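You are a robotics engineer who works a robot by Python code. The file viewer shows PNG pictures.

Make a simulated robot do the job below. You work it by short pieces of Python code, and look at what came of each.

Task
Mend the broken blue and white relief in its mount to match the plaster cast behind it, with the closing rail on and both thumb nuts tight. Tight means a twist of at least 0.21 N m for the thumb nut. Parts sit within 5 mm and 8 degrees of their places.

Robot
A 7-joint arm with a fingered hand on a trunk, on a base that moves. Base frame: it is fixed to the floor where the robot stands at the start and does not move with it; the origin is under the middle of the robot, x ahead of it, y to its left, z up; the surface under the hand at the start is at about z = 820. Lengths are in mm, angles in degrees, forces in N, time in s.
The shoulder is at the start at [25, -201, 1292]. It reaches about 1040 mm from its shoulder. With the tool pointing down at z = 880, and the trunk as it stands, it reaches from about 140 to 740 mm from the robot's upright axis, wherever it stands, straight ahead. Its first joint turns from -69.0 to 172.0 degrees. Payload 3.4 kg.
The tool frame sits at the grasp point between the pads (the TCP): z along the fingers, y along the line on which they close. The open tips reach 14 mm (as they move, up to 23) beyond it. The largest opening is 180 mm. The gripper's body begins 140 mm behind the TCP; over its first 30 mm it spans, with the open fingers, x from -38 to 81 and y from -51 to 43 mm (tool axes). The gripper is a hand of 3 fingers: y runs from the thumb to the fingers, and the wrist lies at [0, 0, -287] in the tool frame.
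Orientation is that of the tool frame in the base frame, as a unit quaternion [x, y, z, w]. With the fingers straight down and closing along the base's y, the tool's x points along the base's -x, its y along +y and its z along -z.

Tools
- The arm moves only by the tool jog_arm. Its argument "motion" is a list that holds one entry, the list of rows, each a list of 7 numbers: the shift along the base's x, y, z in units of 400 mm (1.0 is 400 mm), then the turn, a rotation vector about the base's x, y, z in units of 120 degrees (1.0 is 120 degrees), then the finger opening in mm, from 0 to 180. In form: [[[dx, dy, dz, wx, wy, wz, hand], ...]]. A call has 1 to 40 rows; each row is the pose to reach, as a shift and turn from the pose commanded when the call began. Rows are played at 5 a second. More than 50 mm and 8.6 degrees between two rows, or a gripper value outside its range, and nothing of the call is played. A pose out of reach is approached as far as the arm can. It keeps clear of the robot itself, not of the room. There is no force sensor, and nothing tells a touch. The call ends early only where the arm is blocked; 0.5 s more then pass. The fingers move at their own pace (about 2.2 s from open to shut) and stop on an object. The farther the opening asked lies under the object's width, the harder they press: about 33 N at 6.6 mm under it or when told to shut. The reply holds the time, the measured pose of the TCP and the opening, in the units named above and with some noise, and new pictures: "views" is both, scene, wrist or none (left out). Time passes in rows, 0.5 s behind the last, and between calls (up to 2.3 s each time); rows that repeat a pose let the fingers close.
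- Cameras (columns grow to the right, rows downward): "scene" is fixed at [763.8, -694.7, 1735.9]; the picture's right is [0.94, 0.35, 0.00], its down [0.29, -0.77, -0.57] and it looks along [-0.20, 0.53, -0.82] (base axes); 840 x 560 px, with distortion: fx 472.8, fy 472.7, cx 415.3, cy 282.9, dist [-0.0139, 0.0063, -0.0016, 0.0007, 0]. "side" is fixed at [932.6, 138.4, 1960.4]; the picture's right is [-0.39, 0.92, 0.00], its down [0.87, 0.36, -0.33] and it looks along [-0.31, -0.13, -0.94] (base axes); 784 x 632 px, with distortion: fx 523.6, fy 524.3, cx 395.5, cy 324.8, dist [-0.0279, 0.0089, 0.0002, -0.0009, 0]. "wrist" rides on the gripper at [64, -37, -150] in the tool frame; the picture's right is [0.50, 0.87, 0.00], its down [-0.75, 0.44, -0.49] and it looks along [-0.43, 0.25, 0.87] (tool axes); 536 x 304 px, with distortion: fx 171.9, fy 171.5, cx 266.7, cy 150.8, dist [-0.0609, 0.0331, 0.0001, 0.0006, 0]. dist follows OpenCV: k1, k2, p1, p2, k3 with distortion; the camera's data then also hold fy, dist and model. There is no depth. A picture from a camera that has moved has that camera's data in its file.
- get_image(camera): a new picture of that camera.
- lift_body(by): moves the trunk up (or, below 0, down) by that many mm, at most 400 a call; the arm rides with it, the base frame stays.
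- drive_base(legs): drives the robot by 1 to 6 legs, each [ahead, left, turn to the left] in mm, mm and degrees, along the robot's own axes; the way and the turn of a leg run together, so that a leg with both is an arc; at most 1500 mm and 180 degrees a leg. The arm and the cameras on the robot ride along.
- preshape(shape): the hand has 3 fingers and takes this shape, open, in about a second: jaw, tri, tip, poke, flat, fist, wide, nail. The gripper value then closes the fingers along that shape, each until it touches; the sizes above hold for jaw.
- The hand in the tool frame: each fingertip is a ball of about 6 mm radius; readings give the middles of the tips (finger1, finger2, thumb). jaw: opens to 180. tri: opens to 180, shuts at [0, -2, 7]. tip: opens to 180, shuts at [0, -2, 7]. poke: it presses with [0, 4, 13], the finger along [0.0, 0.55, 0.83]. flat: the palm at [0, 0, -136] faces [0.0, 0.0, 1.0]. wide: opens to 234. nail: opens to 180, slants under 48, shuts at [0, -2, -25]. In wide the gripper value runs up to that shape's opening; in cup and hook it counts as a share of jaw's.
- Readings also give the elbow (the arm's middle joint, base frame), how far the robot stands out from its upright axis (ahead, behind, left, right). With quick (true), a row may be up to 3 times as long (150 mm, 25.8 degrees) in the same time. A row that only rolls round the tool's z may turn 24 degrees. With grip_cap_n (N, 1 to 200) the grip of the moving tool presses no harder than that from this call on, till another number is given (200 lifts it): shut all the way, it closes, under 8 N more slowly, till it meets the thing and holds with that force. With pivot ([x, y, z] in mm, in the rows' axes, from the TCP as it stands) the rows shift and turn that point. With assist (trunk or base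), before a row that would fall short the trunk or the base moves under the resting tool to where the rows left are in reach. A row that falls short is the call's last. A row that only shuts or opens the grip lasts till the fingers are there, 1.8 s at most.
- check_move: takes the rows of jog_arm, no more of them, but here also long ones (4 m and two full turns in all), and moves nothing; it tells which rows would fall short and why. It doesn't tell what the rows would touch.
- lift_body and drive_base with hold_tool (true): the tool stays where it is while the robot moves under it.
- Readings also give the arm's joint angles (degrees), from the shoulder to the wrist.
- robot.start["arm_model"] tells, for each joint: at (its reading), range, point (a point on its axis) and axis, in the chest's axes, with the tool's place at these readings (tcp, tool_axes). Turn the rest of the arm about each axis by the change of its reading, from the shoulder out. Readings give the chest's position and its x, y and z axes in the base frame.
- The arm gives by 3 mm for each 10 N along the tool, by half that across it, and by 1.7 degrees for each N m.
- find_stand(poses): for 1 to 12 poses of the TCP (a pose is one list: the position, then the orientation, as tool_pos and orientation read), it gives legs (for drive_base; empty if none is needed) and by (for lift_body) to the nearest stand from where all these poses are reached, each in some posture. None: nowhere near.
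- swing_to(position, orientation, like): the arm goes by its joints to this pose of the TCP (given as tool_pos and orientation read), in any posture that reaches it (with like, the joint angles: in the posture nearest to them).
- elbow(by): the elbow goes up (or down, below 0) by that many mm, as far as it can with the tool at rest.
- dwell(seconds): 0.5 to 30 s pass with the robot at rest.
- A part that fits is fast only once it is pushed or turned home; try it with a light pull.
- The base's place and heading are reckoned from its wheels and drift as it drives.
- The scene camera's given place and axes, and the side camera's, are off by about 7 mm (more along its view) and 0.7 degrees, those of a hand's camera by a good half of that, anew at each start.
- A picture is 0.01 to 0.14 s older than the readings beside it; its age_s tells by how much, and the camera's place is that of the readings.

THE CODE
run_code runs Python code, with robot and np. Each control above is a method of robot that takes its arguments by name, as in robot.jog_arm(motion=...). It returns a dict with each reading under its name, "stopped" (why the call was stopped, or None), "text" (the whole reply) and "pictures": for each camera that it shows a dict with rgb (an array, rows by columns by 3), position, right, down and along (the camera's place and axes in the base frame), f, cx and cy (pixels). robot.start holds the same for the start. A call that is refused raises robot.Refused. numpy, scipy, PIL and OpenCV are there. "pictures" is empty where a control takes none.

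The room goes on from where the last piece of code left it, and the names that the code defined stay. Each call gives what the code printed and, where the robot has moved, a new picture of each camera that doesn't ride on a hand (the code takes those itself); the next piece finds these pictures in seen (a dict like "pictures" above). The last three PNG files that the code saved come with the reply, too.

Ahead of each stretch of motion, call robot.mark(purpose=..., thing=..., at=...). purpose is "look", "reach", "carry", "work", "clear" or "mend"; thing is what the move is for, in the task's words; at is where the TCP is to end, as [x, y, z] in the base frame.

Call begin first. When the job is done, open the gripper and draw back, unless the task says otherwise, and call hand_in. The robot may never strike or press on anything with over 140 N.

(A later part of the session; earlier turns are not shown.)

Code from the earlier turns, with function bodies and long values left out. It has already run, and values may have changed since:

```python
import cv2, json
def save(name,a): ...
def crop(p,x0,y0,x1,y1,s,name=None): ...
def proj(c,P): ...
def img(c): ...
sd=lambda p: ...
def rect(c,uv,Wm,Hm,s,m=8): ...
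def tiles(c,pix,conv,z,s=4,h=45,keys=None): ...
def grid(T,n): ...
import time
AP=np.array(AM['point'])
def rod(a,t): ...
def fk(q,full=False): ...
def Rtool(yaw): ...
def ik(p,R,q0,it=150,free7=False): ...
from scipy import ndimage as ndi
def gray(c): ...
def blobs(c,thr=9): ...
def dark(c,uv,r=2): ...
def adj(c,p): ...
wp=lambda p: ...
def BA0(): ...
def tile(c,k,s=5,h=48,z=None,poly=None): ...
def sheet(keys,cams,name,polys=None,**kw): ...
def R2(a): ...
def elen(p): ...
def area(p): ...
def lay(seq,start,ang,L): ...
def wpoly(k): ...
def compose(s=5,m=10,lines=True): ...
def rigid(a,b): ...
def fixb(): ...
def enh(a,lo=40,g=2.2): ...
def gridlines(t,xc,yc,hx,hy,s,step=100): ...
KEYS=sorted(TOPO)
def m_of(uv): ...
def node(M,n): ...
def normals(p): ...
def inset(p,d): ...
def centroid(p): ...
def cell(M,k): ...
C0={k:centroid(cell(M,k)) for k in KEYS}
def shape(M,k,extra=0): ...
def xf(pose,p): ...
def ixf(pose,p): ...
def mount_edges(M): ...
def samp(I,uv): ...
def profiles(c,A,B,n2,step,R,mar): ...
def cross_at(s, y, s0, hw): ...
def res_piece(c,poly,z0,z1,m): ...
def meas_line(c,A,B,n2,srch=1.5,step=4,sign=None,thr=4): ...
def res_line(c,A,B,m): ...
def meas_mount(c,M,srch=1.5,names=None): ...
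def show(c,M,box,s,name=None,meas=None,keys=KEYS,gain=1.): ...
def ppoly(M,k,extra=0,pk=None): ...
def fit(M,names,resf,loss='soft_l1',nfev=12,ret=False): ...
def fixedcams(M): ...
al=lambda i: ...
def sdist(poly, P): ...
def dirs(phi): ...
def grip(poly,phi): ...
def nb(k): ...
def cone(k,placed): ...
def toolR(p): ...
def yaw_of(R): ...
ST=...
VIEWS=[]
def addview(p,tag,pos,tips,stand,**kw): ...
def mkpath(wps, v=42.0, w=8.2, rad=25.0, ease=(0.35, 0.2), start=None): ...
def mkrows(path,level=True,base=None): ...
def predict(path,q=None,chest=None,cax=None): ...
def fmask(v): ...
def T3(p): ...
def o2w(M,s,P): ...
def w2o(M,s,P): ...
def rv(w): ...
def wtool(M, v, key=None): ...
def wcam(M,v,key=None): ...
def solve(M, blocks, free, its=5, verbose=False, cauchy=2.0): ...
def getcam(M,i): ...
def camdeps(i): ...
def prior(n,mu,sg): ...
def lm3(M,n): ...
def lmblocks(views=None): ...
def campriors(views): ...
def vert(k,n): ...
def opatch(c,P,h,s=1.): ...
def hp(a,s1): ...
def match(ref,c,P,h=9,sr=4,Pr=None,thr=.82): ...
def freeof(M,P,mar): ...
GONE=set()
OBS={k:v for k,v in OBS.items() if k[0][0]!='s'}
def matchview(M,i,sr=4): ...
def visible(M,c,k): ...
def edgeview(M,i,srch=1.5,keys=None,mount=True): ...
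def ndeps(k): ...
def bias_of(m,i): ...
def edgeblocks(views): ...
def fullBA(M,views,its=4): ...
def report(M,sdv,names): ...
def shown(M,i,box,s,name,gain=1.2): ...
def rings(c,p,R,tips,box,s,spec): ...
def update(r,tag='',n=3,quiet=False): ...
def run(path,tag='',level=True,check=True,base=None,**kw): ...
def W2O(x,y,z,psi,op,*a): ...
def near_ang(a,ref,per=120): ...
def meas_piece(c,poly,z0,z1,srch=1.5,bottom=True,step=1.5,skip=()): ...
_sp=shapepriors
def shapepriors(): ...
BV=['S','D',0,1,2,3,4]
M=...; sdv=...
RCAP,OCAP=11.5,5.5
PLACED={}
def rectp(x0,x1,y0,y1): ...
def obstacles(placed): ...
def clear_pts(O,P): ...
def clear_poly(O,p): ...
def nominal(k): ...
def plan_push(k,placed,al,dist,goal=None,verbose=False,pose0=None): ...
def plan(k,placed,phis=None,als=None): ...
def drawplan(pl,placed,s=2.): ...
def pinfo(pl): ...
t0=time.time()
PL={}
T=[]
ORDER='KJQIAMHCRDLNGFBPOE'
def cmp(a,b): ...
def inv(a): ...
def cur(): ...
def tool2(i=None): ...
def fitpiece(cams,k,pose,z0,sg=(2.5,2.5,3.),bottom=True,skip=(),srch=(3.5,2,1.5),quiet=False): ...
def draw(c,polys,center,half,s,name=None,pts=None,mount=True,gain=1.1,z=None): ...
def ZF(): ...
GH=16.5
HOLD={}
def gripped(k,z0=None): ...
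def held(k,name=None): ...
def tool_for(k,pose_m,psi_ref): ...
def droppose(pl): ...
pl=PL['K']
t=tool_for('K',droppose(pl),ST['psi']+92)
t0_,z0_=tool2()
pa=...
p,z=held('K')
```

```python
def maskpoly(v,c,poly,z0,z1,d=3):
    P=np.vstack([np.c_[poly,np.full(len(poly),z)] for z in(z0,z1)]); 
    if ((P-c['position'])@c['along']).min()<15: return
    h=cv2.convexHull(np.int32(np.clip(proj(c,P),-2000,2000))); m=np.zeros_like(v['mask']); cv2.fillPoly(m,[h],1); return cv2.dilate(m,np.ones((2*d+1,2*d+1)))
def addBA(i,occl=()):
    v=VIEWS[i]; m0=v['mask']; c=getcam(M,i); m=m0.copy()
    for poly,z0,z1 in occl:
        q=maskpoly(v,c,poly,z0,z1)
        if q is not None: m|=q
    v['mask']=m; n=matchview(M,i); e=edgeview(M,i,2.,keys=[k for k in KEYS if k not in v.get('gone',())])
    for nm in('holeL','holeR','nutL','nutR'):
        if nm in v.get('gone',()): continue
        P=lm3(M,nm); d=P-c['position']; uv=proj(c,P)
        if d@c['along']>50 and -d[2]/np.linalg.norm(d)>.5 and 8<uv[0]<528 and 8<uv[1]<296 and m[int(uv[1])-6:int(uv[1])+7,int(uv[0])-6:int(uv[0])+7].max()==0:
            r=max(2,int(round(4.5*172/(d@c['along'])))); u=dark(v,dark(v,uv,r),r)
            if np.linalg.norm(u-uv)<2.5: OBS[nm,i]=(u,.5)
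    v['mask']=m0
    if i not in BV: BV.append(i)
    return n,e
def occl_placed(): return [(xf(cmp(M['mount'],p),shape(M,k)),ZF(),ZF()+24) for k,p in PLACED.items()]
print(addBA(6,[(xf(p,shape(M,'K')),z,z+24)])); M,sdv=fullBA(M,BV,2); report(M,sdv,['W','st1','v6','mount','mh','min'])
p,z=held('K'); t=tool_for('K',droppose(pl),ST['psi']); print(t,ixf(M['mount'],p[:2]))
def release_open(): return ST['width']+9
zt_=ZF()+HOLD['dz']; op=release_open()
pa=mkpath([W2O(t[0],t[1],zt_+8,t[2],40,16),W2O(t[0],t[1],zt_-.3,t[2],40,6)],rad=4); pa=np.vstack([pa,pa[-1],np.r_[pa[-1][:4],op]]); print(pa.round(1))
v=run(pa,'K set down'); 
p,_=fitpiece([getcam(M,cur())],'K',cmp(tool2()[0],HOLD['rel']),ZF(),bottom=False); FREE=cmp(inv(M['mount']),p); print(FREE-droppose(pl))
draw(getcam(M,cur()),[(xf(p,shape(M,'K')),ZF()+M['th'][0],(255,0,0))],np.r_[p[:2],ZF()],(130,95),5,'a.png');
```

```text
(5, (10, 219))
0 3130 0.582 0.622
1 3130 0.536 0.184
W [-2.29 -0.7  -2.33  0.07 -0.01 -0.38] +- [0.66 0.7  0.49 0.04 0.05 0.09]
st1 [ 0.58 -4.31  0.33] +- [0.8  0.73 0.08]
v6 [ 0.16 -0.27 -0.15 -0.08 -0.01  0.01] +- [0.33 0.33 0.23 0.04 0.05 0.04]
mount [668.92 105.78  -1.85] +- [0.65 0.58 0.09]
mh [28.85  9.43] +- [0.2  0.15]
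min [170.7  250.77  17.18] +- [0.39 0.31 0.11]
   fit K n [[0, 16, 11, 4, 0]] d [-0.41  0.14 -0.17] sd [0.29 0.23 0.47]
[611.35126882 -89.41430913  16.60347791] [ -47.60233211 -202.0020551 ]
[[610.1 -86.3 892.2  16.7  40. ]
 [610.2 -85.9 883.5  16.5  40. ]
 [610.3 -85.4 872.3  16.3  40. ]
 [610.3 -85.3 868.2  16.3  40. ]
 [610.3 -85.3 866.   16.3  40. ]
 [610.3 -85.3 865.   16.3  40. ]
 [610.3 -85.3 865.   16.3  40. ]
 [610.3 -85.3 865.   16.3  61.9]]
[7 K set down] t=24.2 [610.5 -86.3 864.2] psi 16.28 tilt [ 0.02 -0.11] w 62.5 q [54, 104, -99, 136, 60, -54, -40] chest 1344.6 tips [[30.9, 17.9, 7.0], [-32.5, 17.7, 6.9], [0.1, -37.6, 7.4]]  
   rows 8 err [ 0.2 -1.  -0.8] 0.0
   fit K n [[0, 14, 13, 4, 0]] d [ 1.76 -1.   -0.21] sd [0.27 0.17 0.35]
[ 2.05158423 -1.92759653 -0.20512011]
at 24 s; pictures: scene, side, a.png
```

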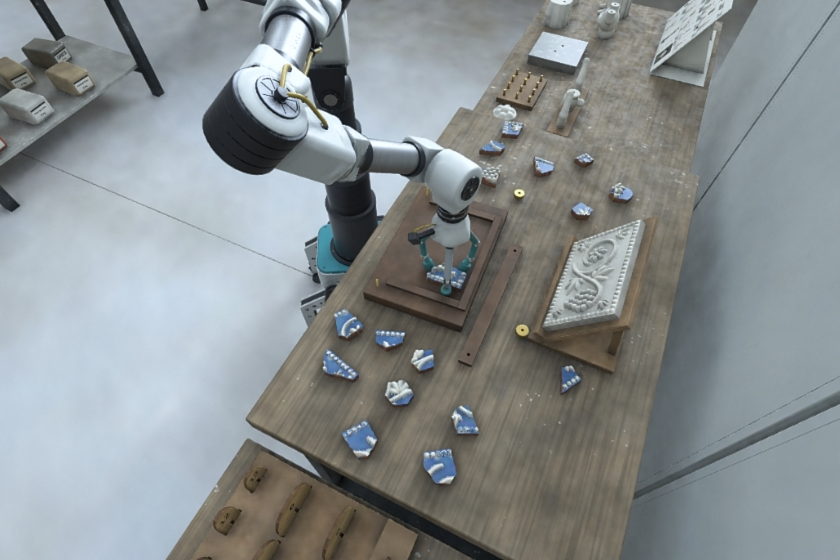

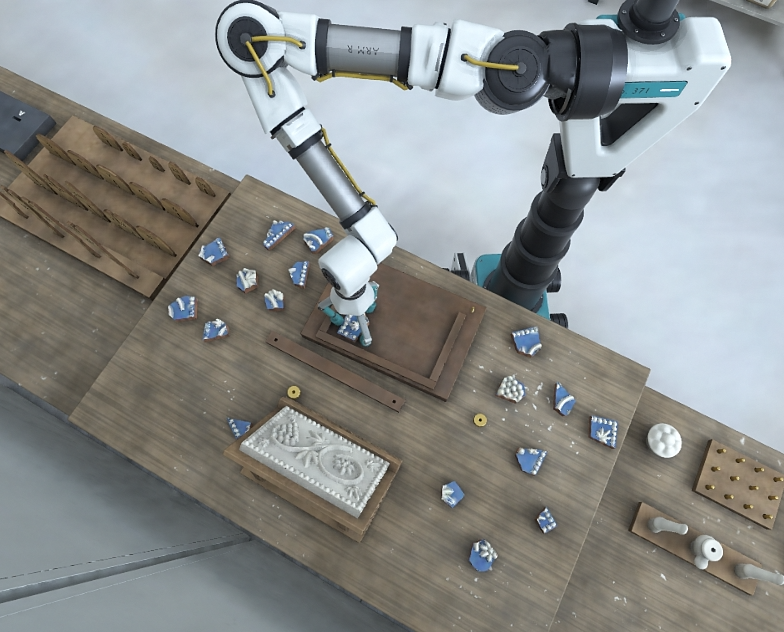

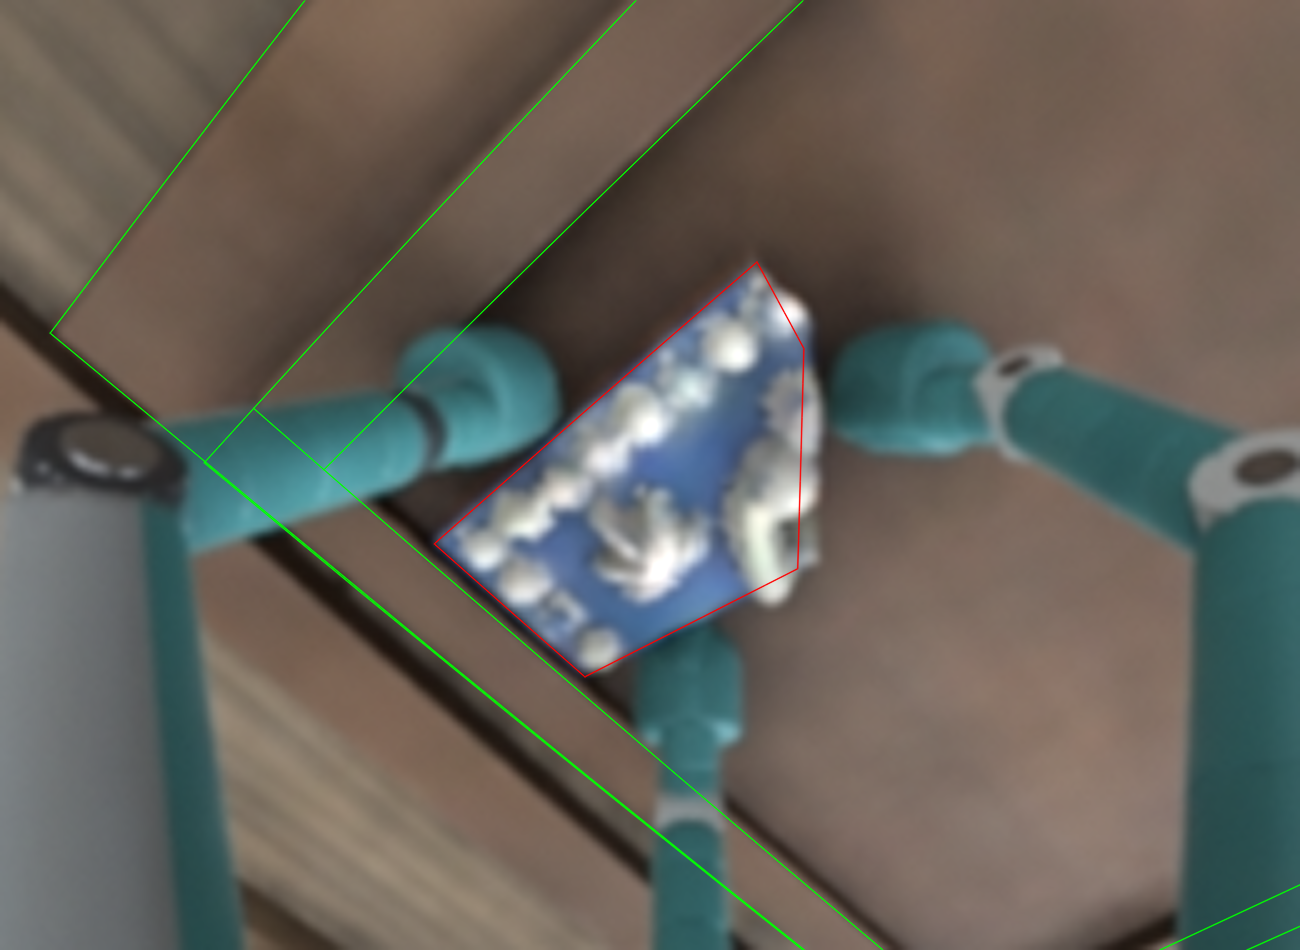

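```python
def mt(pose_m): return cmp(M['mount'],pose_m)
def push_tool(pu,shift,psi_ref):
    # tool pose (world) with the pushing caps touching the shard displaced by shift from its goal
    t=mt(np.r_[pu['cen']+shift,pu['phi']-30]); t[2]=near_ang(t[2],psi_ref,120); return t
def wpsi(): return ST['psi']+M['st%d'%ST['stand']][2]
def hop_and_push(pl,free,short,psi_ref=None,gap=7.,tag='',lift=27,vp=9):
    k=pl['k'];pu=pl['pu']; t0_,z0_=tool2(); ps=wpsi(); off=free[:2]-nominal(k)[:2]; op=2*(pu['r']-6); op0=ST['open']; zp=ZF()+GH+.5
    ts=push_tool(pu,off-pu['d']*gap,ps if psi_ref is None else psi_ref); te=push_tool(pu,-pu['d']*short,ts[2]); zu=ZF()+GH+lift
    a=np.r_[t0_[:2],ps]; mid=a+(ts-a)*.12
    pa=mkpath([W2O(*t0_[:2],zu,ps,op0,15),W2O(*mid[:2],zu+1,mid[2],op0,20),W2O(*ts[:2],zu,ts[2],op,24),W2O(*ts[:2],zp,ts[2],op,13),W2O(*te[:2],zp,te[2],op,vp)],rad=4)
    return pa,te
pa,te=hop_and_push(pl,FREE,3.); print(pa.round(1)); print(predict(pa).round()[::4])
robot.mark(purpose='work',thing='slide relief shard K home',at=[float(x) for x in pa[-1][:3]])
v=run(pa,'K pushed')
p,_=fitpiece([getcam(M,cur())],'K',mt(nominal('K')-np.r_[pl['pu']['d']*5,0]),ZF(),bottom=False,sg=(4,4,3),srch=(5,3,1.5)); NOW=cmp(inv(M['mount']),p); print(NOW-nominal('K'))
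draw(getcam(M,cur()),[(xf(p,shape(M,'K')),ZF()+M['th'][0],(255,0,0))],np.r_[p[:2],ZF()],(130,110),5,'a.png');
```

```text
[[610.5 -86.3 869.2  16.3  61.9]
 [610.5 -86.3 878.8  16.3  61.9]
 [610.2 -85.  892.2  17.9  61.9]
 [608.9 -78.9 893.2  25.6  59.7]
 [607.5 -72.8 893.1  33.4  53.5]
 [606.2 -66.7 892.9  41.1  47.2]
 [604.9 -60.6 892.8  48.8  40.9]
 [603.5 -54.5 892.6  56.5  34.6]
 [602.2 -48.4 892.5  64.2  28.3]
 [600.8 -42.3 891.3  72.   22. ]
 [600.6 -41.4 879.1  73.1  21. ]
 [600.8 -42.1 867.2  73.1  21. ]
 [603.1 -50.2 865.8  73.1  21. ]
 [605.4 -58.3 865.8  73.1  21. ]
 [607.  -64.4 865.8  73.1  21. ]
 [608.1 -68.2 865.8  73.1  21. ]
 [608.6 -69.8 865.8  73.1  21. ]]
[[ 54. 104. -98. 135.  61. -54. -41.   0.]
 [ 54. 105. -95. 139.  63. -57. -58.   0.]
 [ 52. 103. -93. 141.  61. -59. -84.   0.]
 [ 50. 100. -95. 138.  57. -56. -91.   0.]
 [ 50. 102. -95. 136.  59. -54. -95.   0.]]
[8 K pushed] t=28.0 [609.3 -70.1 865.8] psi 73.24 tilt [-0.16  0.25] w 21.3 q [49, 102, -94, 136, 59, -54, -94] chest 1345.5 tips [[14.1, 9.7, 7.8], [-14.8, 9.0, 7.0], [-0.1, -17.5, 7.2]]  
   rows 17 err [ 0.7 -0.2 -0. ] 0.12
   fit K n [[0, 40, 32, 0, 1]] d [-0.27  3.29  1.11] sd [0.09 0.07 0.15]
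[-2.10426109  7.97610031  1.11190196]
at 28 s; pictures: scene, side, a.png
```

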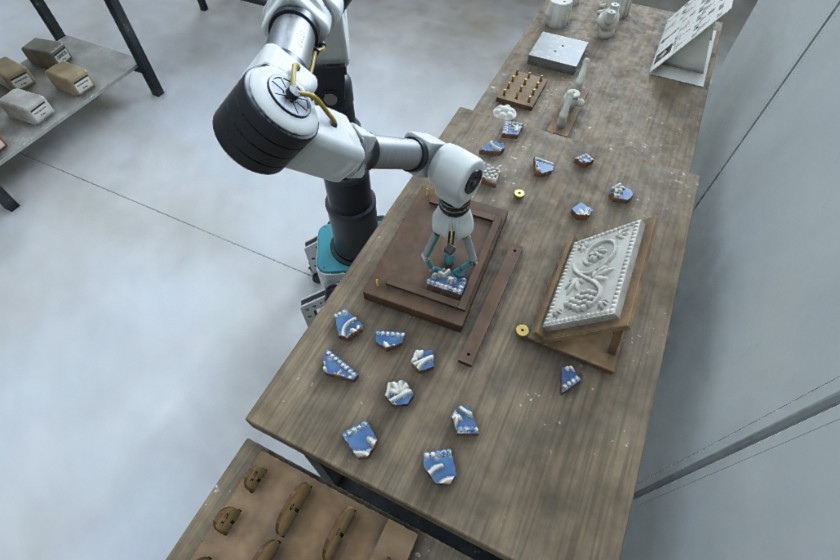

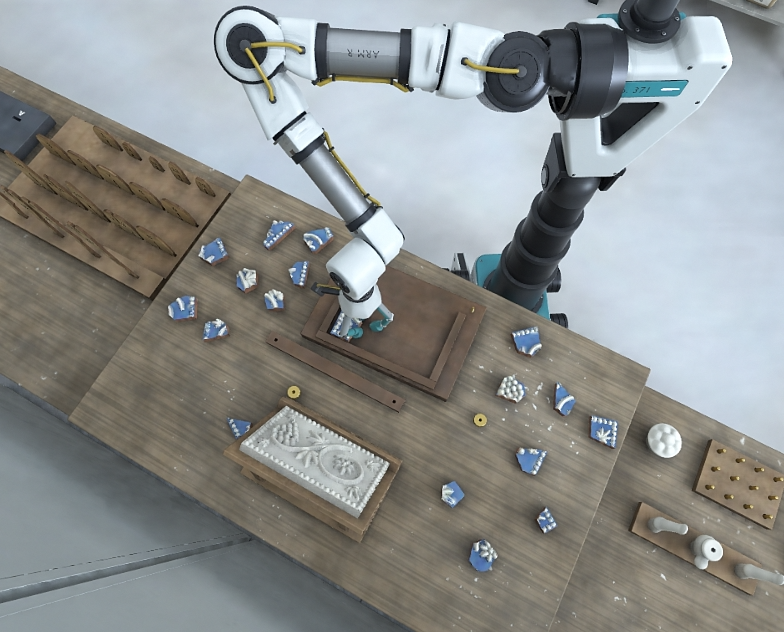

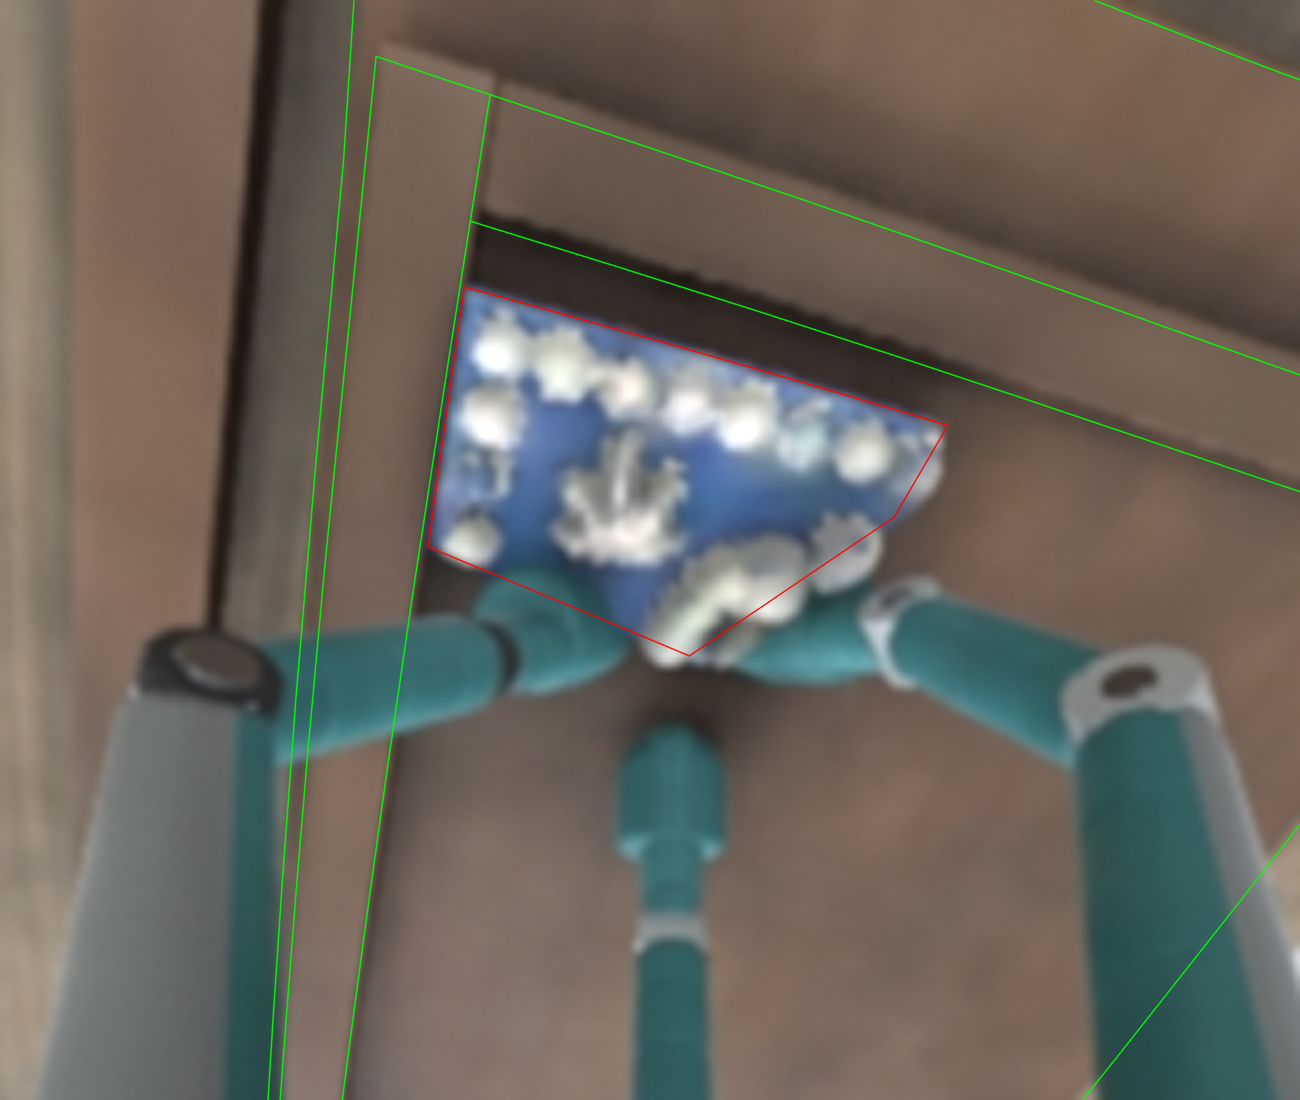

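```python
pK8=p.copy(); i=8
def addBA(i,occl=(),srch=2.):
    v=VIEWS[i]; m0=v['mask']; c=getcam(M,i); m=m0.copy()
    for poly,z0,z1 in occl:
        q=maskpoly(v,c,poly,z0,z1)
        if q is not None: m|=q
    v['mask']=m; n=matchview(M,i); e=edgeview(M,i,srch,keys=[k for k in KEYS if k not in v.get('gone',())])
    for nm in('holeL','holeR','nutL','nutR'):
        if nm in v.get('gone',()): continue
        P=lm3(M,nm); d=P-c['position']; uv=proj(c,P)
        if d@c['along']>50 and -d[2]/np.linalg.norm(d)>.5 and 8<uv[0]<528 and 8<uv[1]<296 and m[int(uv[1])-6:int(uv[1])+7,int(uv[0])-6:int(uv[0])+7].max()==0:
            r=max(2,int(round(4.5*172/(d@c['along'])))); u=dark(v,dark(v,uv,r),r)
            if np.linalg.norm(u-uv)<srch+1: OBS[nm,i]=(u,.5)
    v['mask']=m0; v['occl']=occl
    if i not in BV: BV.append(i)
    return n,e
print(addBA(8,[(xf(pK8,shape(M,'K')),ZF(),ZF()+24)],4.5), addBA(7,[(xf(mt(FREE),shape(M,'K')),ZF(),ZF()+24)],3))
shown(M,8,(0,0,536,304),3,'a.png',1.5)
M,sdv=fullBA(M,BV,4); report(M,sdv,['W','st1','v2','v3','v4','v6','v7','v8','mount','mh','min','mb'])
shown(M,8,(0,0,536,304),3,'b.png',1.5);
```

```text
(1, (0, 213)) (3, (1, 271))
0 3637 0.741 1.089
1 3637 0.61 0.263
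2 3637 0.586 0.062
3 3637 0.583 0.022
W [-3.   -2.01 -2.59  0.03  0.03 -0.54] +- [0.4  0.44 0.41 0.03 0.04 0.06]
st1 [-0.2  -4.01  0.29] +- [0.65 0.58 0.07]
v2 [ 0.37  0.53 -0.26 -0.01  0.   -0.08] +- [0.25 0.26 0.23 0.04 0.05 0.03]
v3 [-0.31 -0.3   0.07  0.01 -0.   -0.02] +- [0.28 0.28 0.28 0.05 0.05 0.04]
v4 [ 0.3  -0.03  0.29 -0.03 -0.    0.02] +- [0.27 0.28 0.25 0.05 0.05 0.05]
v6 [ 0.44 -1.03 -0.57 -0.02 -0.04  0.04] +- [0.24 0.22 0.19 0.04 0.05 0.03]
v7 [-0.49 -0.13  0.29 -0.04 -0.04  0.04] +- [0.24 0.22 0.19 0.04 0.04 0.03]
v8 [ 0.11  0.51  0.47 -0.1   0.06  0.03] +- [0.33 0.35 0.2  0.04 0.05 0.04]
mount [668.31 105.59  -1.69] +- [0.64 0.57 0.08]
mh [29.03  8.49] +- [0.17 0.12]
min [170.73 251.6   17.45] +- [0.3  0.25 0.06]
mb [  23.63 -212.08   54.67 -305.03] +- [0.13 0.23 0.18 0.29]
at 28 s; pictures: a.png, b.png
```

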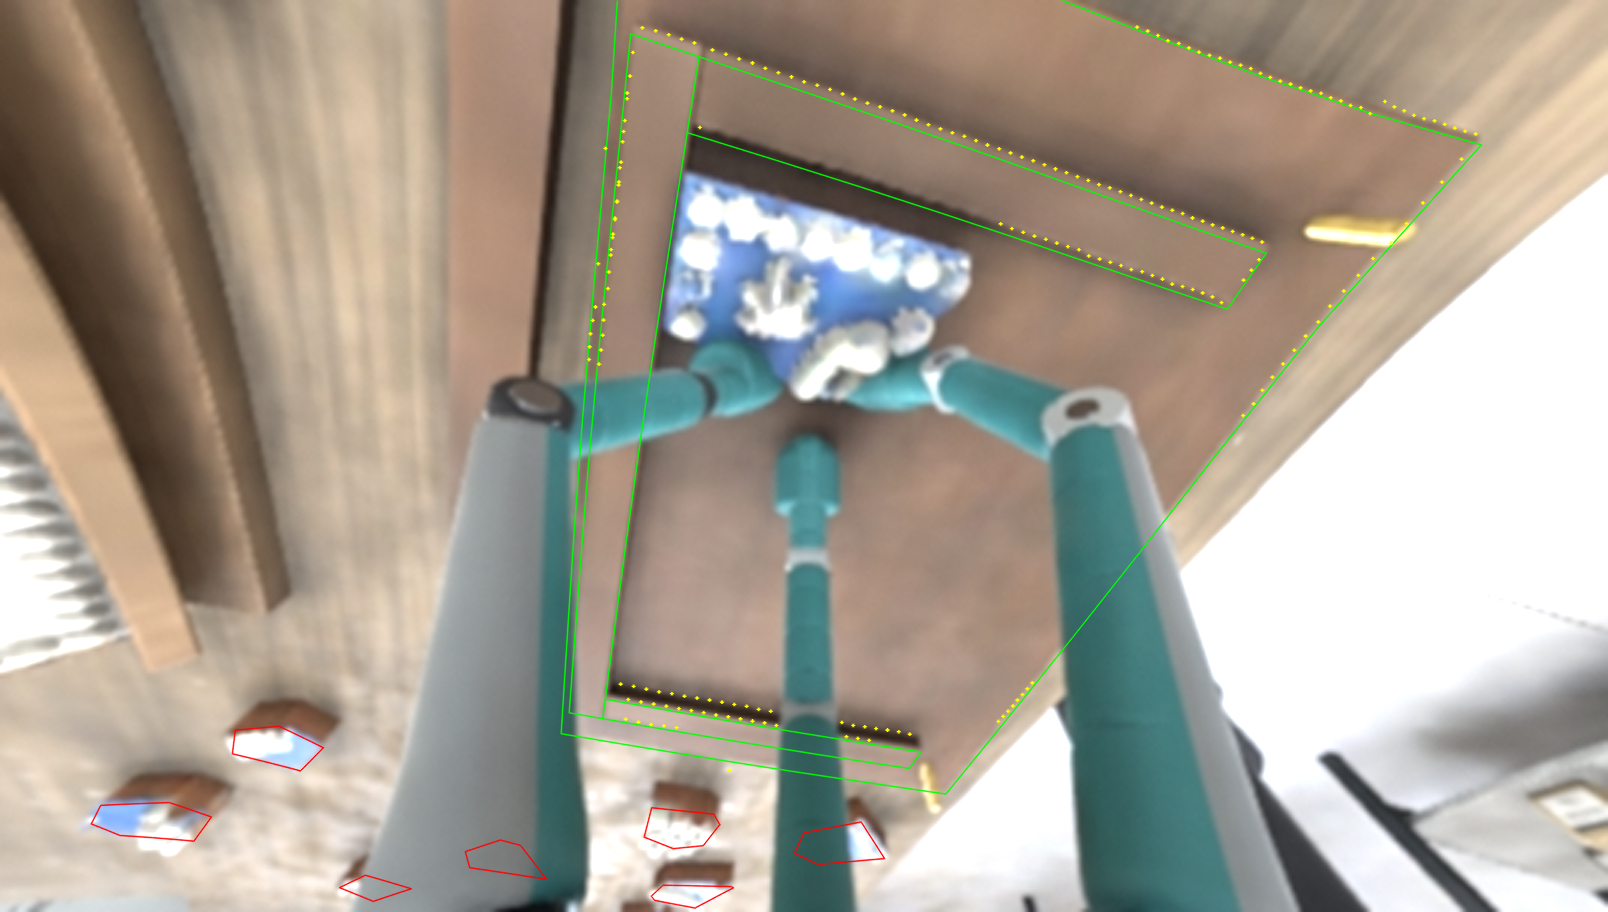

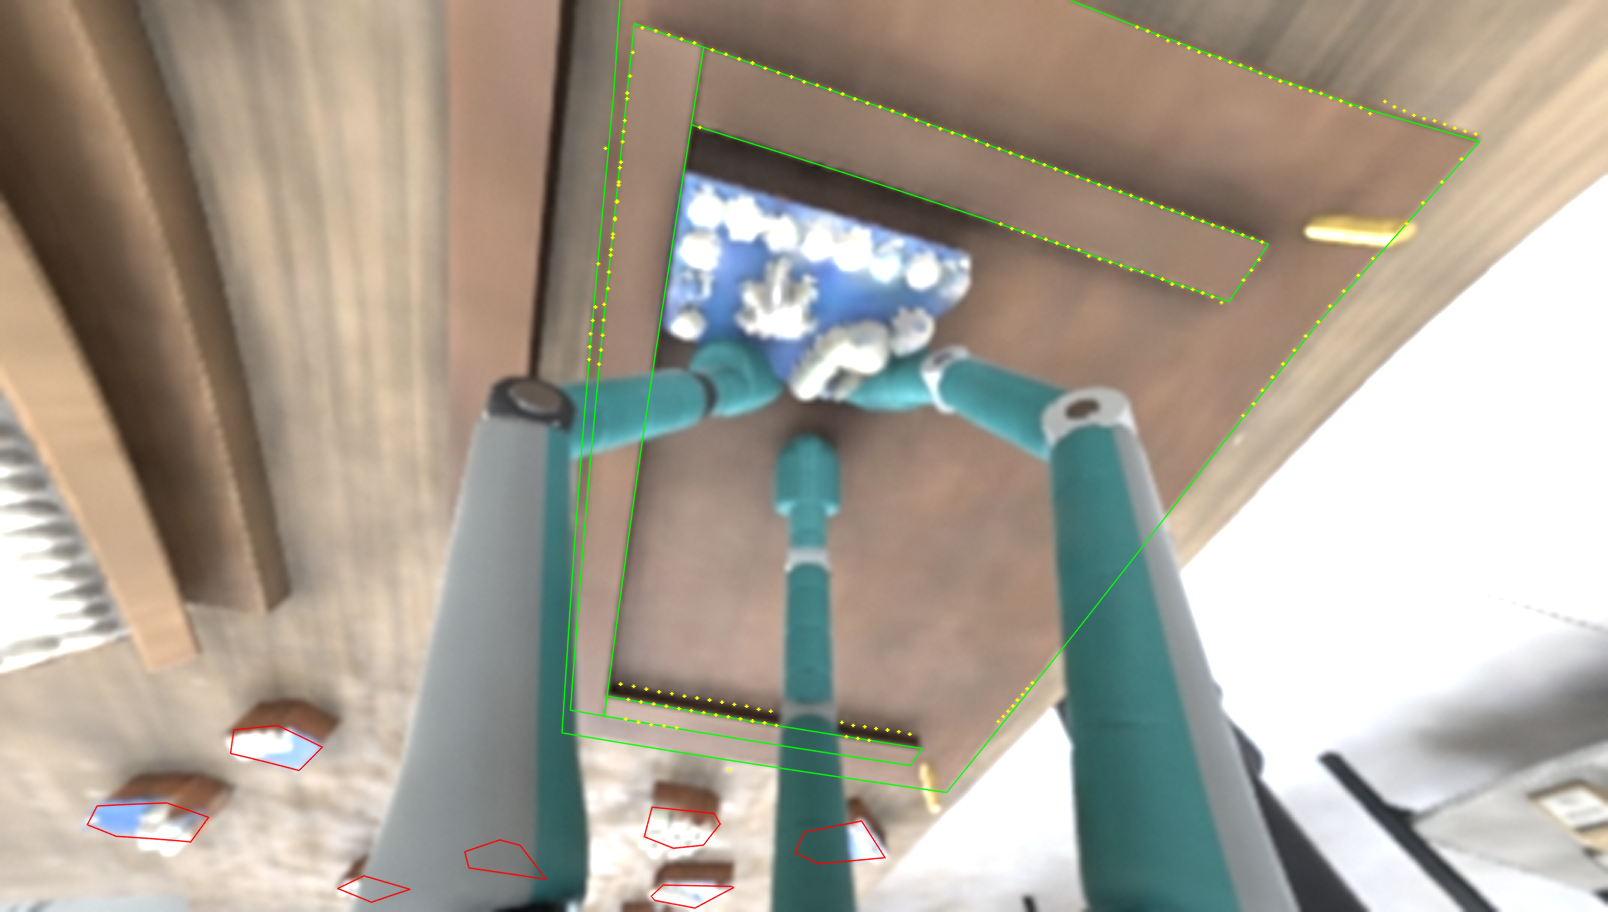

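```python
p,_=fitpiece([getcam(M,8)],'K',pK8,ZF(),bottom=False); NOW=cmp(inv(M['mount']),p); print(NOW-nominal('K'), xf(NOW,shape(M,'K')).round(1), M['min'])
def tipsW(i=None,ideal=True):
    i=cur() if i is None else i; pp,R=wtool(M,VIEWS[i],'v%d'%i); return VIEWS[i]['tips']@R.T+pp
tw=tipsW(8); D,n,e,cv_=sdist(xf(p,shape(M,'K')),tw[:,:2]); cen=tool2(8)[0][:2]; u=(tw[:,:2]-cen); u/=np.linalg.norm(u,axis=1,keepdims=True)
print('tip-centre distance',D.round(1),'cos(outward,-n)',(-(u*n).sum(1)).round(2),e,cv_.round(1),'z over floor',(tw[:,2]-ZF()).round(1))
p5,_=fitpiece([getcam(M,5)],'K',M['pK'],M['zt'][0]); print(sdist(xf(p5,shape(M,'K')),tipsW(5)[:,:2])[0].round(1))
p6,_=fitpiece([getcam(M,6)],'K',cmp(tool2(6)[0],HOLD['rel']),tool2(6)[1]-HOLD['dz'],bottom=False); print(sdist(xf(p6,shape(M,'K')),tipsW(6)[:,:2])[0].round(1))
```

```text
fit K n [[0, 40, 32, 0, 1]] d [0.6  0.98 0.12] sd [0.09 0.07 0.15]
[-1.51770955  9.71793572  1.07032991] [[ -81.2 -224.8]
 [ -83.8 -241.8]
 [  -1.4 -240.3]
 [  -2.2 -196.9]
 [ -53.7 -189.1]] [170.72962417 251.59568542  17.45488262]
tip-centre distance [ 8.5 25.6  6.7] cos(outward,-n) [-0.2  -0.99  0.1 ] [4 3 3] [ 9.8 -8.4 16.4] z over floor [ 9.5 10.3 10. ]
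   fit K n [[0, 21, 1, 2, 0]] d [-0.53 -0.48  0.63] sd [0.19 0.89 0.35]
[4.5 3.4 3.6]
   fit K n [[0, 16, 11, 4, 0]] d [ 0.83 -0.82  0.2 ] sd [0.3  0.24 0.5 ]
[4.4 3.3 3. ]
at 28 s; pictures: none, as the robot has not moved
```

```python
def shift_path(sm,dpsi=0,v=5,dz=0):
    t0_,z0_=tool2(); s=R2(M['mount'][2])@np.array(sm,float)
    return mkpath([W2O(t0_[0]+s[0],t0_[1]+s[1],z0_+dz,wpsi()+dpsi,ST['open'],v)],ease=(.6,.3))
pa=shift_path([2.5,-11.8],-.5); print(pa.round(1)); v=run(pa,'K home',level=False)
def localreg(i,srch=2.):
    # register this one view against the fixed model
    global M
    n=addBA(i,VIEWS[i].get('occl',()),srch); BV.remove(i)
    M,s=solve(M,lmblocks([i])+edgeblocks([i])+[prior('v%d'%i,np.zeros(6),[.7]*3+[.08]*3)],['v%d'%i],4); print('   reg',n,M['v%d'%i].round(2))
VIEWS[cur()]['occl']=[(xf(mt(nominal('K')),shape(M,'K')),ZF(),ZF()+24)]; localreg(cur())
p,_=fitpiece([getcam(M,cur())],'K',mt(nominal('K')),ZF(),bottom=False); NOW=cmp(inv(M['mount']),p); print(NOW-nominal('K'), xf(NOW,shape(M,'K')).round(1))
print(sdist(xf(p,shape(M,'K')),tipsW()[:,:2])[0].round(1))
draw(getcam(M,cur()),[(xf(p,shape(M,'K')),ZF()+M['th'][0],(255,0,0))],np.r_[p[:2],ZF()],(130,110),5,'a.png');
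```

```text
[[609.7 -72.2 865.9  73.1  21. ]
 [610.3 -75.5 866.   73.   21. ]
 [610.9 -78.4 866.1  72.9  21. ]
 [611.3 -80.4 866.2  72.8  21. ]
 [611.5 -81.5 866.2  72.7  21. ]]
[9 K home] t=29.2 [611.9 -80.8 866.3] psi 72.75 tilt [-0.33  0.3 ] w 22.0 q [48, 103, -94, 136, 61, -54, -96] chest 1345.5 tips [[14.7, 9.0, 7.6], [-14.8, 9.0, 7.0], [-0.1, -17.5, 7.2]]  
   rows 5 err [0.4 0.6 0. ] 0.01
   reg (0, (0, 198)) [ 0.15  0.15  0.34 -0.13  0.02 -0.01]
   fit K n [[0, 45, 32, 0, 1]] d [ 0.58 -1.41  0.15] sd [0.1  0.07 0.15]
[ 0.62211346 -1.39345843  0.14585153] [[ -79.2 -235.2]
 [ -82.1 -252.2]
 [   0.3 -252. ]
 [   0.2 -208.6]
 [ -51.1 -200. ]]
[ 7.2 25.4  6.7]
at 29 s; pictures: scene, side, a.png
```

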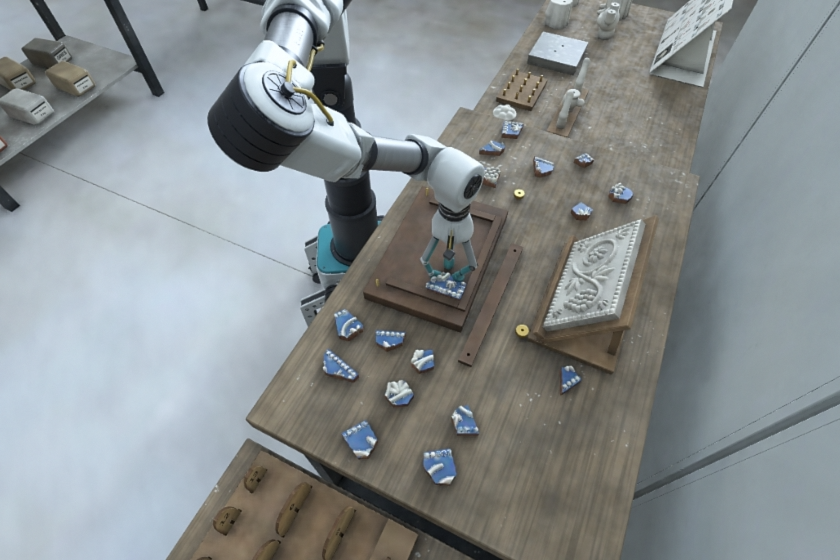

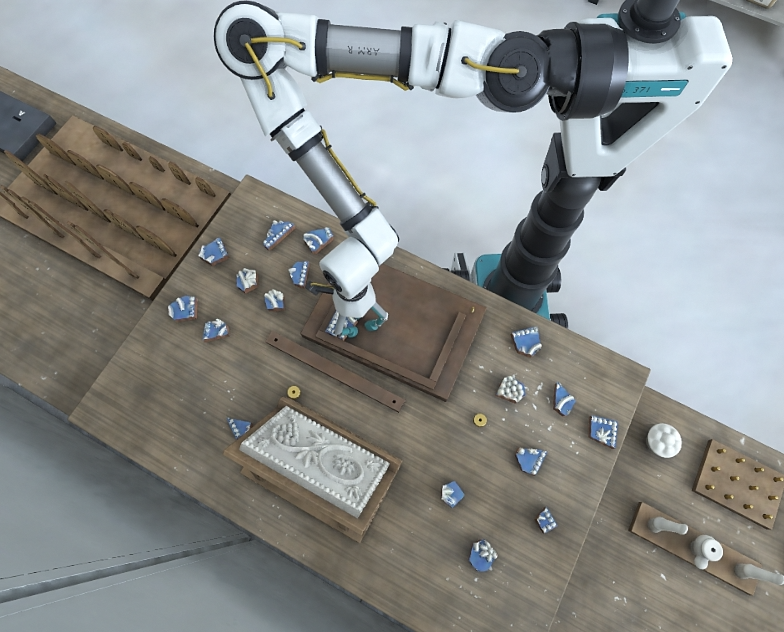

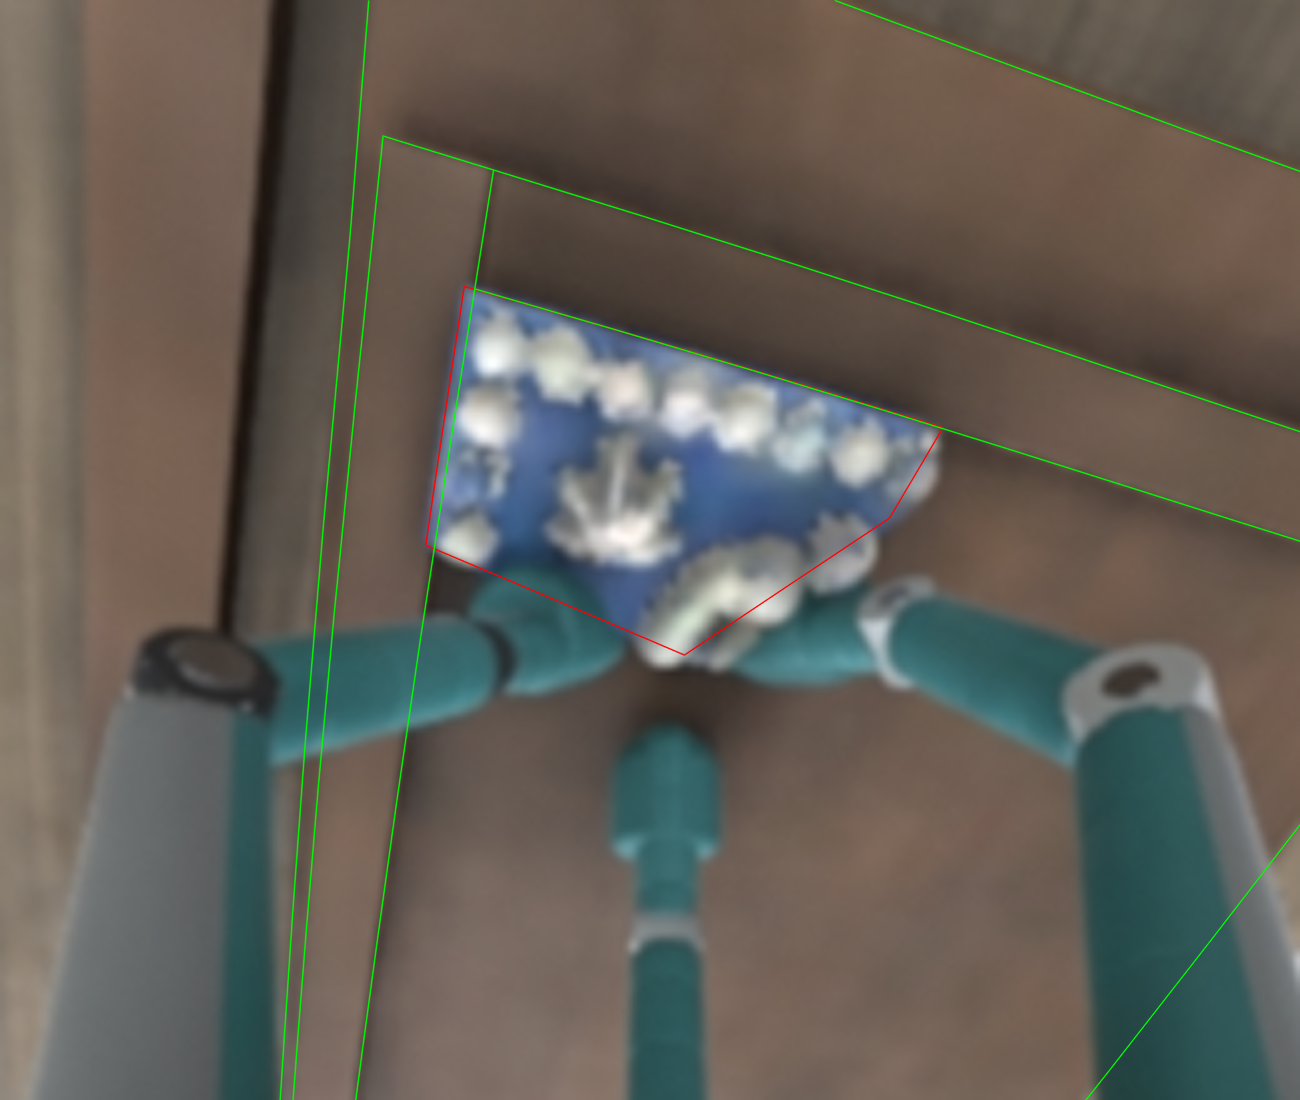

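```python
PLACED['K']=NOW.copy(); RCON=7.0
def plan_push(k,placed,al,dist,goal=None):
    goal=nominal(k) if goal is None else goal; O=obstacles(placed); P=xf(goal,shape(M,k)); c=centroid(P); d=R2(al)@[1,0]; l=R2(al)@[0,1]
    ls=np.arange(-36,36.1,1.5); Q=c+ls[:,None]*l-d*90
    for _ in range(40): D,n,e,cv_=sdist(P,Q); Q=Q+d*np.clip(D-RCON,-5,8)[:,None]
    D,n,e,cv_=sdist(P,Q); ang=np.degrees(np.arctan2(-(n@l),-(n@d)))
    ok=(np.abs(D-RCON)<.05)&(np.abs(ang)<52)&(cv_>2.5); lc=(Q-n*RCON-c)@l; C=[]
    for i in np.nonzero(ok&(lc<-3))[0]:
        for j in np.nonzero(ok&(lc>3))[0]:
            u=Q[j]-Q[i]; s=np.linalg.norm(u)
            if s<19 or s>60: continue
            b=np.array([-u[1],u[0]])/s; b=b if b@d<0 else -b; T=np.array([Q[i],Q[j],(Q[i]+Q[j])/2+b*s*.866]); cen=T.mean(0); r=s/np.sqrt(3); C.append((i,j,s,b,cen,r,cen+(T-cen)*(r+OCAP)/r))
    if not C: return None
    ss=np.linspace(-1.5,dist+7,6); cl=clear_pts(O,(np.array([x[6] for x in C])[:,None]-ss[None,:,None,None]*d).reshape(-1,2)).reshape(len(C),-1).min(1)-RCAP; best=None
    for (i,j,s,b,cen,r,caps),c_ in zip(C,cl):
        if c_<0: continue
        m=min(-lc[i],lc[j]); span=max(0,-ang[i]-8)+max(0,ang[j]-8)
        sc_=min(m,14)*1.5-.06*max(0,max(abs(ang[i]),abs(ang[j]))-20)**1.4-span*.2+min(c_,3)*1.5+min(cv_[i],cv_[j],5)*.8-.08*s
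        if best is None or sc_>best['score']: best=dict(score=sc_,cen=cen,r=r,phi=np.degrees(np.arctan2(b[1],b[0])),caps=caps,ang=(ang[i],ang[j]),lc=(lc[i],lc[j]),cl=c_,d=d,al=al,edges=(e[i],e[j]))
    return best
def shoulder(): return ST['chest']+AP[1]@ST['cax']
def vias(a,b,rmin):
    S=o2w(M,ST['stand'],shoulder())[:2]; a=np.array(a[:2]);b=np.array(b[:2]); ra,rb=np.linalg.norm(a-S),np.linalg.norm(b-S)
    t=np.clip((S-a)@(b-a)/((b-a)@(b-a)),0,1); q=a+(b-a)*t; need=min(rmin,ra,rb)
    if np.linalg.norm(q-S)>=need-3 or t in(0,1): return []
    t=np.clip(t,.3,.7); q=a+(b-a)*t; return [(S+(q-S)/np.linalg.norm(q-S)*(max(need,min(ra,rb)*.85)+25),t)]
def j7at(x,y,z,psi):
    a=np.r_[ST['pos'],ST['psi']]; b=np.array(W2O(x,y,z,psi,0)[:4]); S=shoulder()[:2]; q=ST['q'].copy()
    th=lambda p:np.arctan2(*(p[:2]-S)[::-1]); rr=lambda p:np.linalg.norm(p[:2]-S)
    for t in np.linspace(0,1,8)[1:]:
        an=th(a)+(th(b)-th(a))*t; r=rr(a)+(rr(b)-rr(a))*t; p=np.r_[S+r*np.array([np.cos(an),np.sin(an)]),a[2]+(b[2]-a[2])*t]
        q,e=ik(ST['cax']@(p-ST['chest']),ST['cax']@Rtool(0),q,it=30,free7=True)
    p,R=fk(q); return q[6]+(yaw_of(ST['cax'].T@R)-b[3]+ (0)),q,e,yaw_of(ST['cax'].T@R)
def fof(x,y,z):
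    _,q,e,yw=j7at(x,y,z,0); f=q[6]+yw; f0=ST['q'][6]+ST['psi']; return near_ang(f,f0,360),e
def choose(k,pl,camok=None):
    g=pl['g']; c=xf(M['p'+k],g['c']); dp=mt(droppose(pl)); cp=xf(dp,g['c']); f1,e1=fof(*c,840); f2,e2=fof(*cp,880); ps=wpsi(); here=tool2()[0][:2]; out=[]
    for n in range(-3,4):
        p1=near_ang(g['phi']+M['p'+k][2]-30,ps)+120*n
        for m in(-1,0,1):
            p2=near_ang(p1+dp[2]-M['p'+k][2],p1,360)+360*m
            if camok and not camok((p1+210)%360): continue
            ja,jb=f1-p1,f2-p2
            if max(abs(ja),abs(jb))>152: continue
            cost=max(np.linalg.norm(c-here)/42,abs(p1-ps)/8.2)+max(np.linalg.norm(c-cp)/42,abs(p2-p1)/8.2)+.01*abs(p1-ps)+.015*abs(jb)
            out.append((round(cost,1),round(p1,1),round(p2,1),round(ja),round(jb)))
    out.sort(); print('   psi options',out[:3],'ik',round(e1,1),round(e2,1)); return out[0][1],out[0][2]
NAME={'K':'far right corner','Q':'far left corner','N':'near left corner','B':'near right corner'}
def thing(k): return 'relief shard '+k+(' (%s)'%NAME[k] if k in NAME else '')
def retreat(d,zu):
    t0_,z0_=tool2(); b=t0_[:2]-R2(M['mount'][2])@d*4; return [W2O(*b,z0_+1,wpsi(),ST['open'],8),W2O(*(b-R2(M['mount'][2])@d*3),zu,wpsi(),ST['open'],24)]
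def reach_path(k,pl,psi,d,zc=893,zh=None,extra=None,rmin=330):
    g=pl['g']; c=xf(M['p'+k],g['c']); op=2*(g['r']-6)+13; W=retreat(d,zc) if d is not None else []; a=tool2()[0]; ps=wpsi(); zh=M['zt'][0]+GH+42 if zh is None else zh
    for q,t in (vias(a,c,rmin) if extra is None else extra): W.append(W2O(q[0],q[1],zc+4 if len(q)<3 else q[2],ps+(psi-ps)*t,op))
    u=(np.array(W[-1][:2])-np.array(W2O(*c,0,0,0)[:2])) if W else np.zeros(2); 
    W.append(W2O(*c,zh,psi,op)); return mkpath(W,rad=14 if len(W)<4 else 16)
pl=plan('J',PLACED); PL['J']=pl; pinfo(pl); p1,p2=choose('J',pl); print(shoulder())
pa=reach_path('J',pl,p1,PL['K']['pu']['d'],zh=885); print(pa.round()); print(predict(pa).round()[::3]); print(robot.check_move(motion=[mkrows(pa)])['text'])
save('a.png',drawplan(pl,PLACED))
```

```text
J al -30 dist 32 grip phi 15 r 34.9 ang 15 cv 6.5 push r 15.6 phi 147 [-3. -3.] [-14.  13.] cl 18.6
   psi options [(np.float64(34.3), np.float64(-40.4), np.float64(103.3), 71, -122), (np.float64(37.3), np.float64(79.6), np.float64(-136.7), -49, 118)] ik 0.0 0.1
[ 293.93217   69.62466 1345.98812]
[[611. -78. 867.  73.  21.]
 [610. -76. 879.  73.  21.]
 [609. -56. 893.  67.  25.]
 [608. -29. 894.  59.  30.]
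 [607.  -2. 894.  51.  36.]
 [606.  25. 895.  43.  42.]
 [604.  53. 895.  35.  47.]
 [603.  80. 896.  27.  53.]
 [602. 107. 896.  19.  59.]
 [601. 134. 896.  11.  64.]
 [598. 161. 897.   3.  70.]
 [583. 184. 895.  -5.  71.]
 [564. 207. 893. -13.  71.]
 [545. 229. 890. -21.  71.]
 [525. 251. 888. -29.  71.]
 [511. 268. 887. -35.  71.]
 [502. 279. 885. -39.  71.]
 [498. 283. 885. -41.  71.]]
[[  48.  103.  -94.  135.   60.  -53.  -96.    0.]
 [  51.  100.  -91.  141.   61.  -61.  -76.    0.]
 [  53.   89.  -90.  143.   58.  -70.  -40.    0.]
 [  55.   75.  -88.  143.   58.  -78.   -5.    0.]
 [  40.   61.  -74.  144.   54.  -92.   27.    0.]
 [  21.   39.  -58.  143.   41. -113.   48.    0.]]
would fall short: row 9 (row 9: joint 4 at its end (1 is at the shoulder); short by 27.0 mm and 8.0 degrees; another posture of the arm reaches the last pose; with assist the robot looks for a place from which the rows are in reach)
fingertips at the last pose, as now bent (base frame): [[494.0, 298.0, 878.0], [516.0, 278.0, 878.0], [488.0, 268.0, 878.0]]
at 29 s; pictures: scene, side, a.png
```

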